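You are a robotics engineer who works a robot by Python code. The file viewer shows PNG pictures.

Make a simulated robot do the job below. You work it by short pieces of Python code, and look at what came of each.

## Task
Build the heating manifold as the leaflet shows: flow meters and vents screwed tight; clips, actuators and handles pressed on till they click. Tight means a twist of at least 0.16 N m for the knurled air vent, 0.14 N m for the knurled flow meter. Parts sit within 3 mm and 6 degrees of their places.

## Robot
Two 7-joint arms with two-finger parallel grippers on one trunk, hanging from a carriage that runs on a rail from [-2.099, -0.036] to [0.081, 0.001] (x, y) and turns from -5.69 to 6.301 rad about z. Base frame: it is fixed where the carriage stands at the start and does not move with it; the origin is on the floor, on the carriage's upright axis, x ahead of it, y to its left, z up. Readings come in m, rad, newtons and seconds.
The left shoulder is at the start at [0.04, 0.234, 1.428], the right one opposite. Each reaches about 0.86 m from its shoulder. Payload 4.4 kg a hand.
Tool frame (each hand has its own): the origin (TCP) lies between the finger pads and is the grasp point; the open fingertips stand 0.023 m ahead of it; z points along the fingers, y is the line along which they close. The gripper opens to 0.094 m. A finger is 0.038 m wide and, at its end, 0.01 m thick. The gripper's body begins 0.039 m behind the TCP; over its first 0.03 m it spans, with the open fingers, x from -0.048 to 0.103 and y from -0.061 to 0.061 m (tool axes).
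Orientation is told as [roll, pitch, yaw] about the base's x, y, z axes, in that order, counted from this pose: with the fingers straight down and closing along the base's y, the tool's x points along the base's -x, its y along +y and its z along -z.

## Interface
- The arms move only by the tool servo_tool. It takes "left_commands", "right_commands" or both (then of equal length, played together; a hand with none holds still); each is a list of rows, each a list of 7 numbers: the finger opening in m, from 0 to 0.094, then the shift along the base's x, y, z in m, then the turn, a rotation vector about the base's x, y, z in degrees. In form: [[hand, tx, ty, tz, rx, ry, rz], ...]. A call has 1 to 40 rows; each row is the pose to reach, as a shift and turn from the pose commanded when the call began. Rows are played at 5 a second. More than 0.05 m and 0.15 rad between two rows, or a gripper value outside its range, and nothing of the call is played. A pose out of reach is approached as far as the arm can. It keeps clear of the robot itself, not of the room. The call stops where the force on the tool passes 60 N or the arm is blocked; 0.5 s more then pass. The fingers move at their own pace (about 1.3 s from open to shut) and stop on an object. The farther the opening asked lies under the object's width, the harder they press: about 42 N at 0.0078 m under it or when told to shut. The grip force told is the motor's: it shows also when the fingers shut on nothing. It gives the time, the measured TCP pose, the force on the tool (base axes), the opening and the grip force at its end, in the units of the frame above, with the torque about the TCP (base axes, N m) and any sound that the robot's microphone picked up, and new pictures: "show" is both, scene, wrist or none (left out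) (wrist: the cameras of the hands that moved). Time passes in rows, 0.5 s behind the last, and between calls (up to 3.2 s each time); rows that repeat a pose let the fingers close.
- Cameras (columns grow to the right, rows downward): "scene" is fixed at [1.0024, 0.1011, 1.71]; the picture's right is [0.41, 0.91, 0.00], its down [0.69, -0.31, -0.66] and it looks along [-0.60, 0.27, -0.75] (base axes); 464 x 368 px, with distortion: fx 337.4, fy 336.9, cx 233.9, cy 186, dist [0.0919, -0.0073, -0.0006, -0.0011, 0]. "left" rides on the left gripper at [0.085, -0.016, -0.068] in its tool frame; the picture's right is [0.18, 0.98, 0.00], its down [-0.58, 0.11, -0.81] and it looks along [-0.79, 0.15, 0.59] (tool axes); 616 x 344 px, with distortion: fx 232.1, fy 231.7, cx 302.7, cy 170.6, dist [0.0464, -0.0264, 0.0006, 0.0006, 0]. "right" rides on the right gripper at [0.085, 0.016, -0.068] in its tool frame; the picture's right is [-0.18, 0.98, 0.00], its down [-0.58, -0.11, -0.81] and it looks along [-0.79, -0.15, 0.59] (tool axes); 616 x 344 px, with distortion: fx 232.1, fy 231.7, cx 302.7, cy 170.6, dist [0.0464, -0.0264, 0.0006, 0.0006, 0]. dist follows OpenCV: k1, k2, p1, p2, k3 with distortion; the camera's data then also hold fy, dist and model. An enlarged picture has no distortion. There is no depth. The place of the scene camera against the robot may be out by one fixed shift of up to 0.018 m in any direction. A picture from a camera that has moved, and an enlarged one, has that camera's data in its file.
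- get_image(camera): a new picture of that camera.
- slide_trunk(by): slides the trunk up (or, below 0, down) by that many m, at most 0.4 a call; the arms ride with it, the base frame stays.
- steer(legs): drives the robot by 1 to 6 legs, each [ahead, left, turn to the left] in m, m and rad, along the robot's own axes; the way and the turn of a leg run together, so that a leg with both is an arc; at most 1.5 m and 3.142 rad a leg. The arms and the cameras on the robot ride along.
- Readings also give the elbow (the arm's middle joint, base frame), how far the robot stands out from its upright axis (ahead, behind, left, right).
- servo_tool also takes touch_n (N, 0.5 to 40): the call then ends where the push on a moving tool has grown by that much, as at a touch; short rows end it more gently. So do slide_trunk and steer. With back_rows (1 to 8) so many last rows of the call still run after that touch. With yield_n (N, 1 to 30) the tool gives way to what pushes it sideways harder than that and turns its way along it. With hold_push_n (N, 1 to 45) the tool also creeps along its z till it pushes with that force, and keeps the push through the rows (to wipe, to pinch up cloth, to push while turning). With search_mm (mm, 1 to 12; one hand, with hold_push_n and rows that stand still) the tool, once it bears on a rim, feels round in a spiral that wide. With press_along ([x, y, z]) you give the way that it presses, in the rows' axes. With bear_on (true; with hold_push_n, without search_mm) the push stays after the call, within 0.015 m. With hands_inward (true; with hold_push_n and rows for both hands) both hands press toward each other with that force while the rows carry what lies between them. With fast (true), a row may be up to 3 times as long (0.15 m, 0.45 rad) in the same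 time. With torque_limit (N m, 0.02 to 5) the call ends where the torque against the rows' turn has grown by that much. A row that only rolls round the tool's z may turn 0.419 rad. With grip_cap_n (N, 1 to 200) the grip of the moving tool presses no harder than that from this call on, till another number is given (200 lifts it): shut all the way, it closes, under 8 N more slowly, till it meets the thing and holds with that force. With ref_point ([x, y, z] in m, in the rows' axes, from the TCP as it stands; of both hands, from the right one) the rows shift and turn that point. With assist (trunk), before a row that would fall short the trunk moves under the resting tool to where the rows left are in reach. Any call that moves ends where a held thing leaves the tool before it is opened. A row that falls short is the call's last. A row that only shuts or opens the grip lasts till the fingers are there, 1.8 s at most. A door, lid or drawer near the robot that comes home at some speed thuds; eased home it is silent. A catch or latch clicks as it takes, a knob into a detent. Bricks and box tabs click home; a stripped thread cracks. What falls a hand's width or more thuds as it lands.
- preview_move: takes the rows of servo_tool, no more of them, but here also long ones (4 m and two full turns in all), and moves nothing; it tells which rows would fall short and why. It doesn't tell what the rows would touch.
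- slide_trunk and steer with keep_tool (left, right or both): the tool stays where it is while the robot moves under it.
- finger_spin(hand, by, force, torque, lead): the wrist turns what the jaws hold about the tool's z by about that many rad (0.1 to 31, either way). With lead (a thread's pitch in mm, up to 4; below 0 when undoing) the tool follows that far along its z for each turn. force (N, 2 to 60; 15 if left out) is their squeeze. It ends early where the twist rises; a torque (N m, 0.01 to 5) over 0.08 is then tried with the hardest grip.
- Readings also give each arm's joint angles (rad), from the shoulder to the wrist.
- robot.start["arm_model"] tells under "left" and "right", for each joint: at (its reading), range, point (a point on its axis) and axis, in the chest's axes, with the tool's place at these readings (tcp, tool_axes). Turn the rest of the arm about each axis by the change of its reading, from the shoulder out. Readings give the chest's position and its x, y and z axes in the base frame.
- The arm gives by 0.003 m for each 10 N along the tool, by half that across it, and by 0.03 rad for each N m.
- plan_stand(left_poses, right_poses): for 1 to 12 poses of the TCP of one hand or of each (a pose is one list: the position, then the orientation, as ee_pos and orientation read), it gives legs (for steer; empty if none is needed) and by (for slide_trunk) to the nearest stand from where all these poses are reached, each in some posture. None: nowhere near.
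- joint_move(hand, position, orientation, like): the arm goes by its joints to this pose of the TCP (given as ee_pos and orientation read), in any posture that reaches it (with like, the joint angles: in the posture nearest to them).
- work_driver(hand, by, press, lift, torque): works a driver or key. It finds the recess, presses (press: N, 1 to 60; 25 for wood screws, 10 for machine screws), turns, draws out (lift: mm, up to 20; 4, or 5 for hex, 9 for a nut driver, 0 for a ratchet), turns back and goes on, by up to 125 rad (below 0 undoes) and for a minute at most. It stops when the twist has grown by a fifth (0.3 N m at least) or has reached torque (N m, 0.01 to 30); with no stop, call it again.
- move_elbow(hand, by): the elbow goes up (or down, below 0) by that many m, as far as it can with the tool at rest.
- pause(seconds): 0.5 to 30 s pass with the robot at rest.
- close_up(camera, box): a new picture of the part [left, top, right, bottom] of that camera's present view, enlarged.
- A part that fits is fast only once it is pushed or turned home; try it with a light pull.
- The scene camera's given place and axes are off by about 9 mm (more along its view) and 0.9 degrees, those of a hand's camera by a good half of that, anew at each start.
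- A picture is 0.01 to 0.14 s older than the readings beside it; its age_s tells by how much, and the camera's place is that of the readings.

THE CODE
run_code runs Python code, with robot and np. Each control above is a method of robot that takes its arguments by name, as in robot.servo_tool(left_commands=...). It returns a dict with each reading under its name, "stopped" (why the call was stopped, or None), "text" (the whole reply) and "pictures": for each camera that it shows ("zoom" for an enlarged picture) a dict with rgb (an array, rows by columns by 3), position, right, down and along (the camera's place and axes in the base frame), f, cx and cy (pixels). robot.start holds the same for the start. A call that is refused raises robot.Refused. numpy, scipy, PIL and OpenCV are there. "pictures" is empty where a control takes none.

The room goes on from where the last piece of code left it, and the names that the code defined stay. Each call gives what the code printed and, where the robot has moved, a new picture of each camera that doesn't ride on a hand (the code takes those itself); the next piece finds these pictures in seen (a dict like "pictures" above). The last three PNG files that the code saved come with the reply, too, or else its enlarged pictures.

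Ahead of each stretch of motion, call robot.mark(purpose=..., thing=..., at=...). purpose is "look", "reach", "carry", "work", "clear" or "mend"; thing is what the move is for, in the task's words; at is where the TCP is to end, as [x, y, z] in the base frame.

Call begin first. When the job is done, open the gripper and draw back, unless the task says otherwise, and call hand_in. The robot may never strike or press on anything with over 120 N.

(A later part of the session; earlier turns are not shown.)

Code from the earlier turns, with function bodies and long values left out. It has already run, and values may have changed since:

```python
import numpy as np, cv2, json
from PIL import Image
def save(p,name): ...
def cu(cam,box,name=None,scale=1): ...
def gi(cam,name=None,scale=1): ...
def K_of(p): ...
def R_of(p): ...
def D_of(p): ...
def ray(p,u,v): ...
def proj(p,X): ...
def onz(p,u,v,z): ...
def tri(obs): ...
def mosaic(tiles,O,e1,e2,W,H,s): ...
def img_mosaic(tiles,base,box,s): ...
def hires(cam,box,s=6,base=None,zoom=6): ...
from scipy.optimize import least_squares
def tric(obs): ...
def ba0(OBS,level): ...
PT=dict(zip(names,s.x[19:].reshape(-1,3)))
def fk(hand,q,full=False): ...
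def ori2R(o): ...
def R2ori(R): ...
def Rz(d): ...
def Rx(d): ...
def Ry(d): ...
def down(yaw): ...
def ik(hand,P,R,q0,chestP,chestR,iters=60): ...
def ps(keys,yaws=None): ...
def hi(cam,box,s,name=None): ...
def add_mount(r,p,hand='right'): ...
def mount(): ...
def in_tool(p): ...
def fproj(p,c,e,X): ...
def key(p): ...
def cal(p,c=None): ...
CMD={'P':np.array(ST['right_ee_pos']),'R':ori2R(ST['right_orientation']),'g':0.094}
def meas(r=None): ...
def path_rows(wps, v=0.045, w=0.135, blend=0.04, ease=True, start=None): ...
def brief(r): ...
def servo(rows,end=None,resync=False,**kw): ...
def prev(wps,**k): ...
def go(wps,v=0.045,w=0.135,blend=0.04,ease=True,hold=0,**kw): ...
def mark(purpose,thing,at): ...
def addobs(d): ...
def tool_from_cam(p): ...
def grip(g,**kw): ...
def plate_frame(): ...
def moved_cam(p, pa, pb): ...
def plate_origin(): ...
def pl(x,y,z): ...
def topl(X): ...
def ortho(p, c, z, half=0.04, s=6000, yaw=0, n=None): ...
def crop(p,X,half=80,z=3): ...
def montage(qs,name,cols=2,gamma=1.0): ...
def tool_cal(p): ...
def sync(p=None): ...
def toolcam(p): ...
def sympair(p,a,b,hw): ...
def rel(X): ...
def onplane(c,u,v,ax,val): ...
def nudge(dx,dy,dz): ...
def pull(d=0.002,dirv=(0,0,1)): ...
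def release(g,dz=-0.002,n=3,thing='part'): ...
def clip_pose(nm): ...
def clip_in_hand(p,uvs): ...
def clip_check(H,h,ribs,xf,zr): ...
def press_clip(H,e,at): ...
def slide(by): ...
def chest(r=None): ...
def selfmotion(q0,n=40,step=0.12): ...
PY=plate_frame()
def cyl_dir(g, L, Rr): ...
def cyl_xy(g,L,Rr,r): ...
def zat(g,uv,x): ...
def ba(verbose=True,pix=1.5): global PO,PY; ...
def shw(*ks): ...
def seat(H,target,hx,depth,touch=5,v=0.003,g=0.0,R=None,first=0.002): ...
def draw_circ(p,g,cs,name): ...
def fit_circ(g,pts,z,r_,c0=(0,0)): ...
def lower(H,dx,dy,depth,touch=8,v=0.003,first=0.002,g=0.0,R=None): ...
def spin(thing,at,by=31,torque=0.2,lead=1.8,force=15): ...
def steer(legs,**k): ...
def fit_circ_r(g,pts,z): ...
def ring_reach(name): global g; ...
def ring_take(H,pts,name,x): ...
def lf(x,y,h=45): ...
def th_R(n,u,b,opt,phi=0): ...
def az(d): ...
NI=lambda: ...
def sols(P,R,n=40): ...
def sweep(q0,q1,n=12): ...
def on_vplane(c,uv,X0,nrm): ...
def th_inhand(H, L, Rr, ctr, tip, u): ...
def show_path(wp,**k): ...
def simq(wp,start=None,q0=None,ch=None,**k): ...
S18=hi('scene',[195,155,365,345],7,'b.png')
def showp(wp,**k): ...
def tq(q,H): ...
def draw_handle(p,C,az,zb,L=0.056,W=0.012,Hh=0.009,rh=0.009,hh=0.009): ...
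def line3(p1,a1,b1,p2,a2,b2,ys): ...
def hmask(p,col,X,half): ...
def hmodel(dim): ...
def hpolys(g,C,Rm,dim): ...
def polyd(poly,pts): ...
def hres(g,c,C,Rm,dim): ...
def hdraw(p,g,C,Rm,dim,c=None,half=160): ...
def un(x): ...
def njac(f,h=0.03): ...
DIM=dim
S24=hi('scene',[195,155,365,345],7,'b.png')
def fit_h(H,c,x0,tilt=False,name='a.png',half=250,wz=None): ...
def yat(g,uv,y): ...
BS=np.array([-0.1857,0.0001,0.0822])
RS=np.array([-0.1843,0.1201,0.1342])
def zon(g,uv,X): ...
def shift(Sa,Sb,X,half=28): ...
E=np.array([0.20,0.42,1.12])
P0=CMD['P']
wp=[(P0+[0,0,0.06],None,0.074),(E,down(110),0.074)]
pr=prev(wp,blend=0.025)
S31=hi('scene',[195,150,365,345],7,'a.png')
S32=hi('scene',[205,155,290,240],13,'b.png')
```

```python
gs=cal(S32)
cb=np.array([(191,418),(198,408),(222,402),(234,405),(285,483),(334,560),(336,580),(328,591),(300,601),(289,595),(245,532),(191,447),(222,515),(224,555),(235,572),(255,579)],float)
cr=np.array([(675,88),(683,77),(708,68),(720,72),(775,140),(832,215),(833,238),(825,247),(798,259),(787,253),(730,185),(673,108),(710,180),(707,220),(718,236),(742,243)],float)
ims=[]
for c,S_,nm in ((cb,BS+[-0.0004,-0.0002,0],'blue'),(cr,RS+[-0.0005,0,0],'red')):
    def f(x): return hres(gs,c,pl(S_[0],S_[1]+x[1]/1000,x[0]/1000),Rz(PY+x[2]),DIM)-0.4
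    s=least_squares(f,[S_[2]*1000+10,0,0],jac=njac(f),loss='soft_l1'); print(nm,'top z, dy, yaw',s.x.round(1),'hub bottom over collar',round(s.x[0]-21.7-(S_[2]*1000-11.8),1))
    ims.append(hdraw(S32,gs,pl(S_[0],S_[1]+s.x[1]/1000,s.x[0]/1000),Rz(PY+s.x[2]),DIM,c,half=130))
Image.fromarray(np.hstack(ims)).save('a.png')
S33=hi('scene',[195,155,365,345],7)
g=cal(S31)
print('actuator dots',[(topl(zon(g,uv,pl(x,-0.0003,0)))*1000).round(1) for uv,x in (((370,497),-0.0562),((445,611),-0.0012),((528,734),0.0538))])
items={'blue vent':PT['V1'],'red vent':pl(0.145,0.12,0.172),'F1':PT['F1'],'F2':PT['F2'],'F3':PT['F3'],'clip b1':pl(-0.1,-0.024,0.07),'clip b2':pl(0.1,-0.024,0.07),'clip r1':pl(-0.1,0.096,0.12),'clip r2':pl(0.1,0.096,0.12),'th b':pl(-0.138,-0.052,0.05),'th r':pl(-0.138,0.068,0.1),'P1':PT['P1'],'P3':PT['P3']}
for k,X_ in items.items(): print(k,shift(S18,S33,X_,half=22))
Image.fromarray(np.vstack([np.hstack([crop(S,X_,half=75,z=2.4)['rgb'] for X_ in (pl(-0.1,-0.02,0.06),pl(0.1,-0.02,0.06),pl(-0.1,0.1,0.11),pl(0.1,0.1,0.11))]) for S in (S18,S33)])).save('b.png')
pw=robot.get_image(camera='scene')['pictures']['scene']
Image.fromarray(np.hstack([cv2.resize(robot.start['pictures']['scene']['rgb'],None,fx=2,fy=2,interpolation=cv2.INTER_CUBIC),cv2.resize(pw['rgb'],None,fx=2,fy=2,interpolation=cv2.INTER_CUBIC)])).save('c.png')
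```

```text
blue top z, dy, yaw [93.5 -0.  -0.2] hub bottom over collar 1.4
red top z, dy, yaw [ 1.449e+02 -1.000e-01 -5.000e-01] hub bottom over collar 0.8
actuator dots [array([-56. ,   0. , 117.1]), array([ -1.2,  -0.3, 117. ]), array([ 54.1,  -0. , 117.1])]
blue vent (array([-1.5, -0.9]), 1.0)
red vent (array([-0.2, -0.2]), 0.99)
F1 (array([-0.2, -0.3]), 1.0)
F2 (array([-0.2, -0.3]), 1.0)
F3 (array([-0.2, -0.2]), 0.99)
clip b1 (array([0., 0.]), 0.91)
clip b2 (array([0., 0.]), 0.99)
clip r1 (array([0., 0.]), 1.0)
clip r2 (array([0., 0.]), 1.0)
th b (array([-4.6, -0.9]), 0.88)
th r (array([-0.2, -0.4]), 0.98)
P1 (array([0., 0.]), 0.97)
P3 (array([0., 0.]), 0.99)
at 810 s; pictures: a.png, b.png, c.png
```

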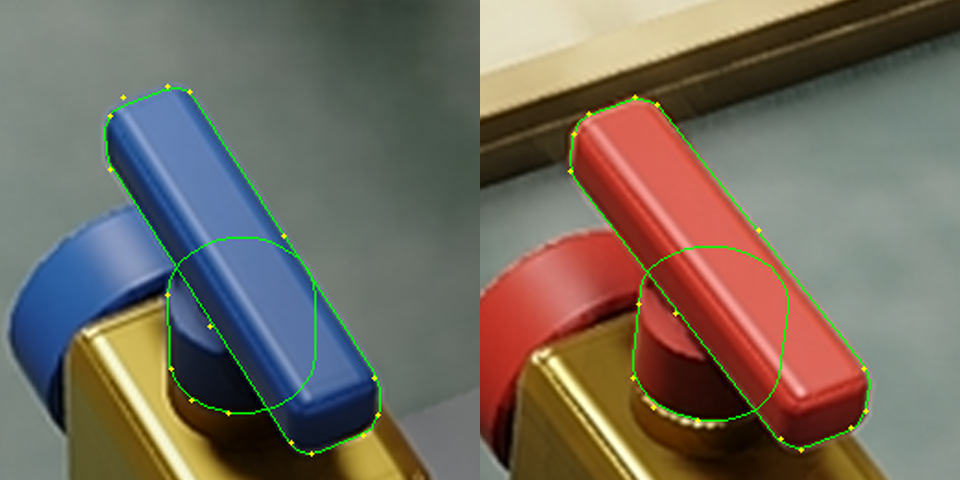

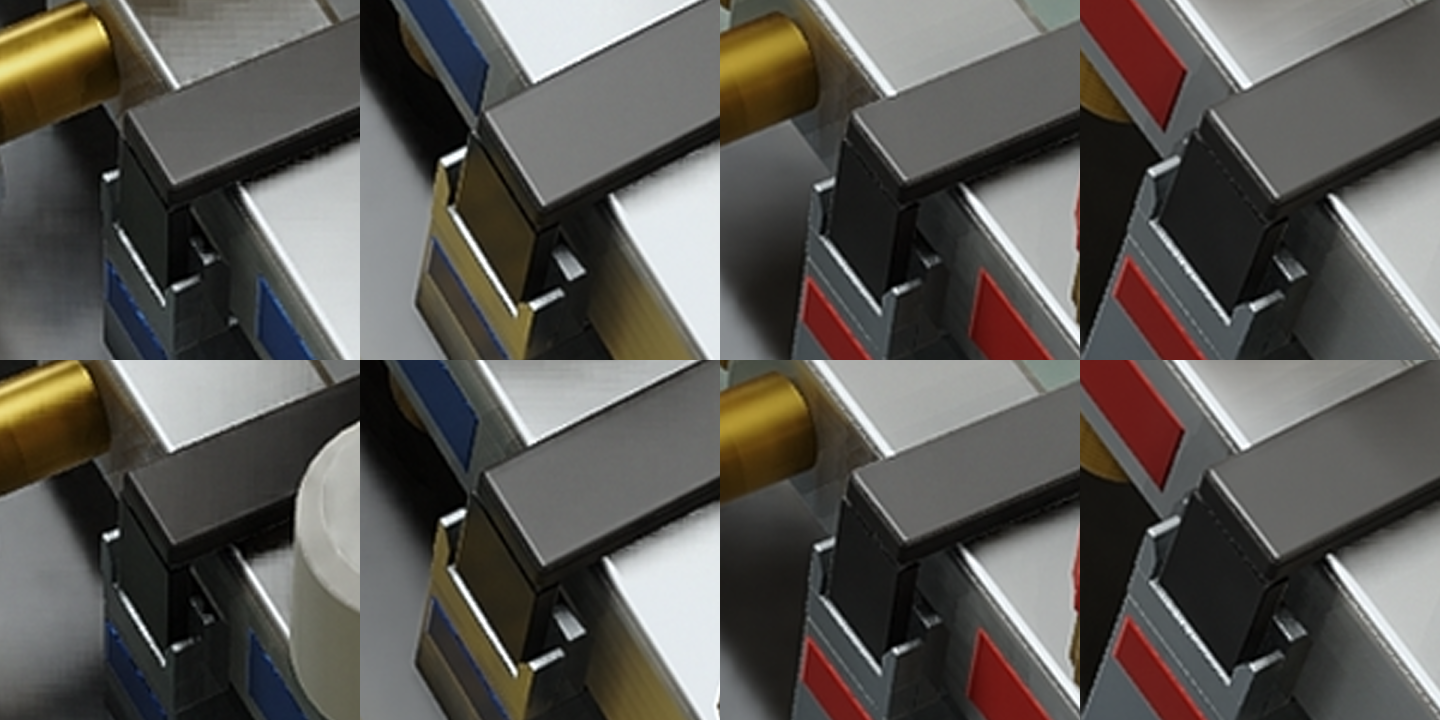

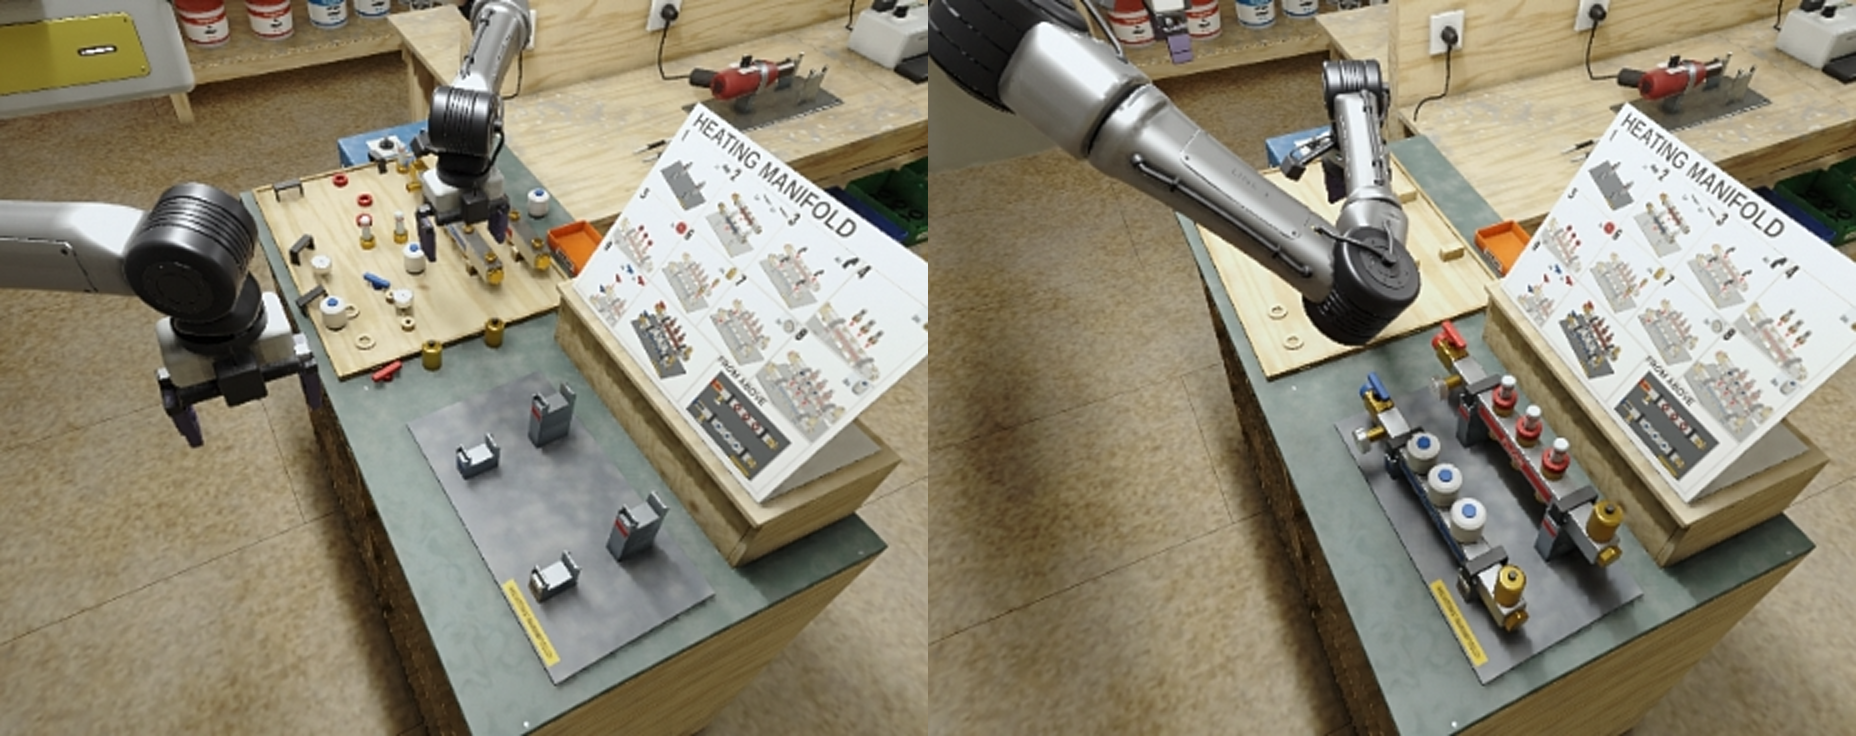

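```python
Xb=pl(-0.138,-0.045,0.05); Xr=pl(-0.138,0.075,0.10)
Image.fromarray(np.vstack([np.hstack([crop(S,X_,half=75,z=3.2)['rgb'] for S in (S18,S24,S33)]) for X_ in (Xb,Xr)])).save('a.png')
print([shift(S18,S33,pl(-0.138,y,0.05),half=h) for y,h in ((-0.045,45),(-0.056,40),(-0.03,30))])
q=hi('scene',[208,208,234,234],36,'b.png')
```

```text
[(array([-2., -1.]), 0.78), (array([-3.5, -0.6]), 0.68), (array([-2.2, -1. ]), 0.83)]
at 810 s; pictures: a.png, b.png
```

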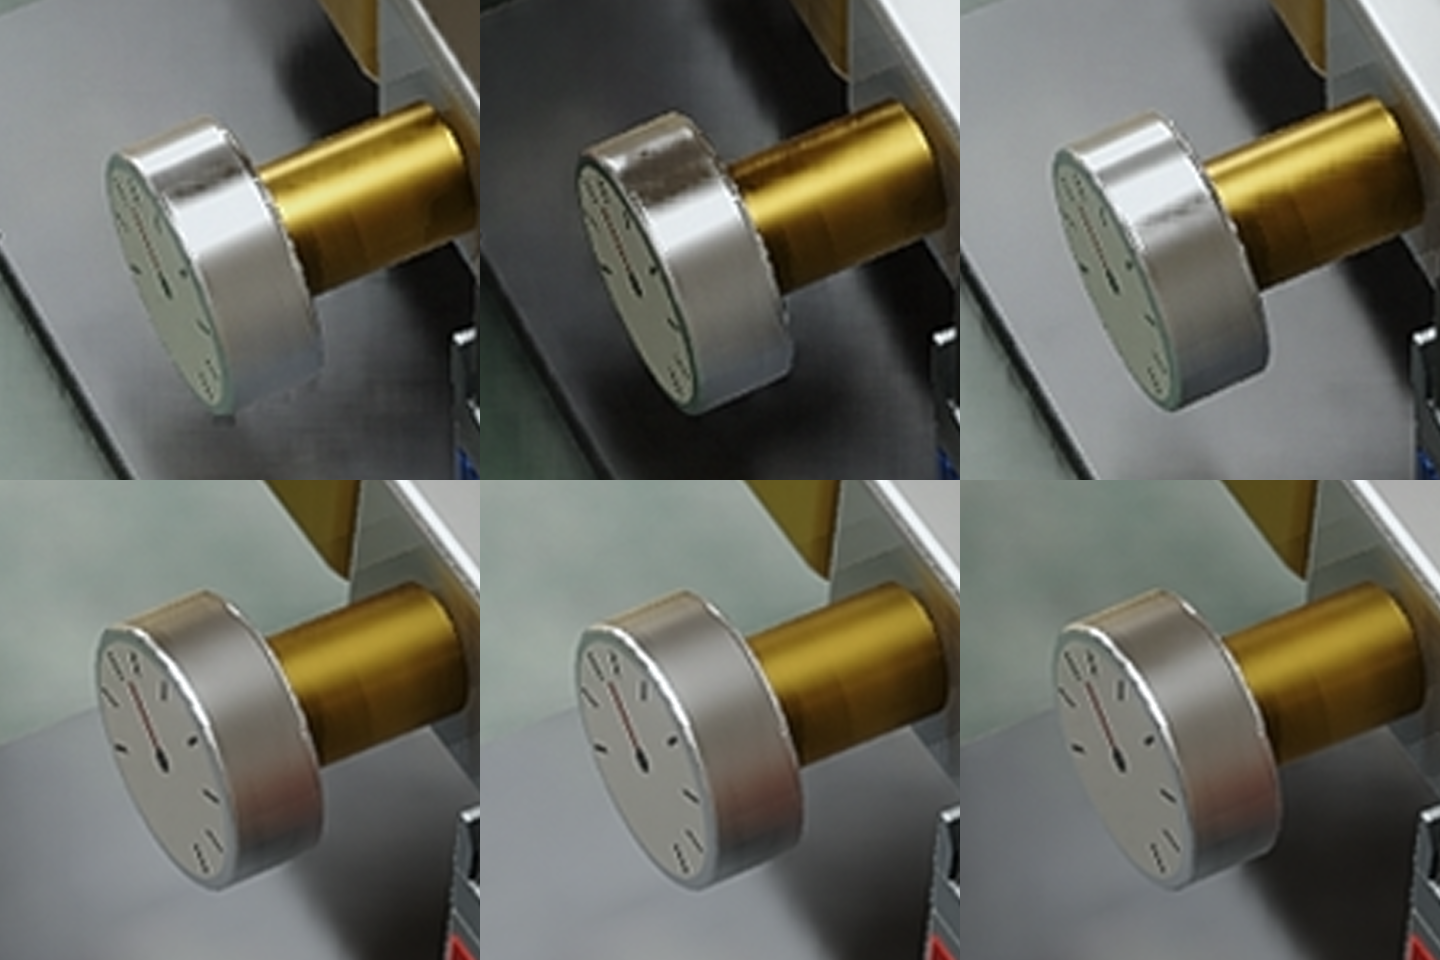

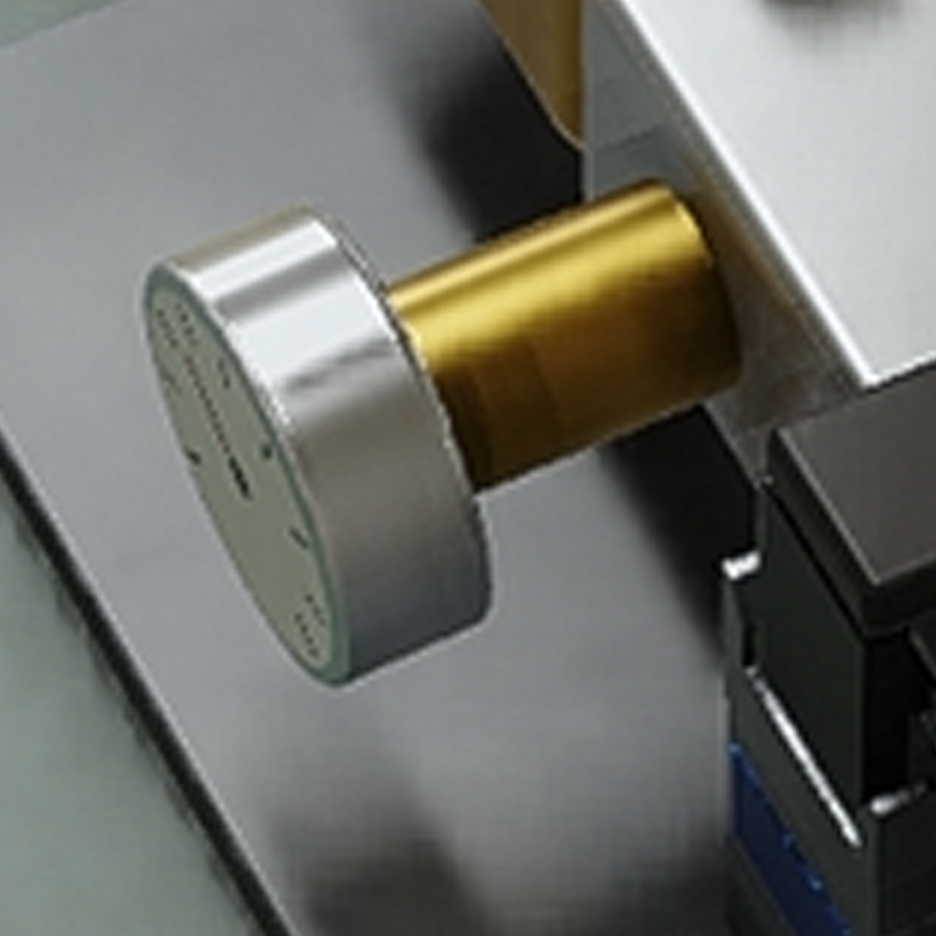

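Request:
hand_in()

```text
Handed in.
```

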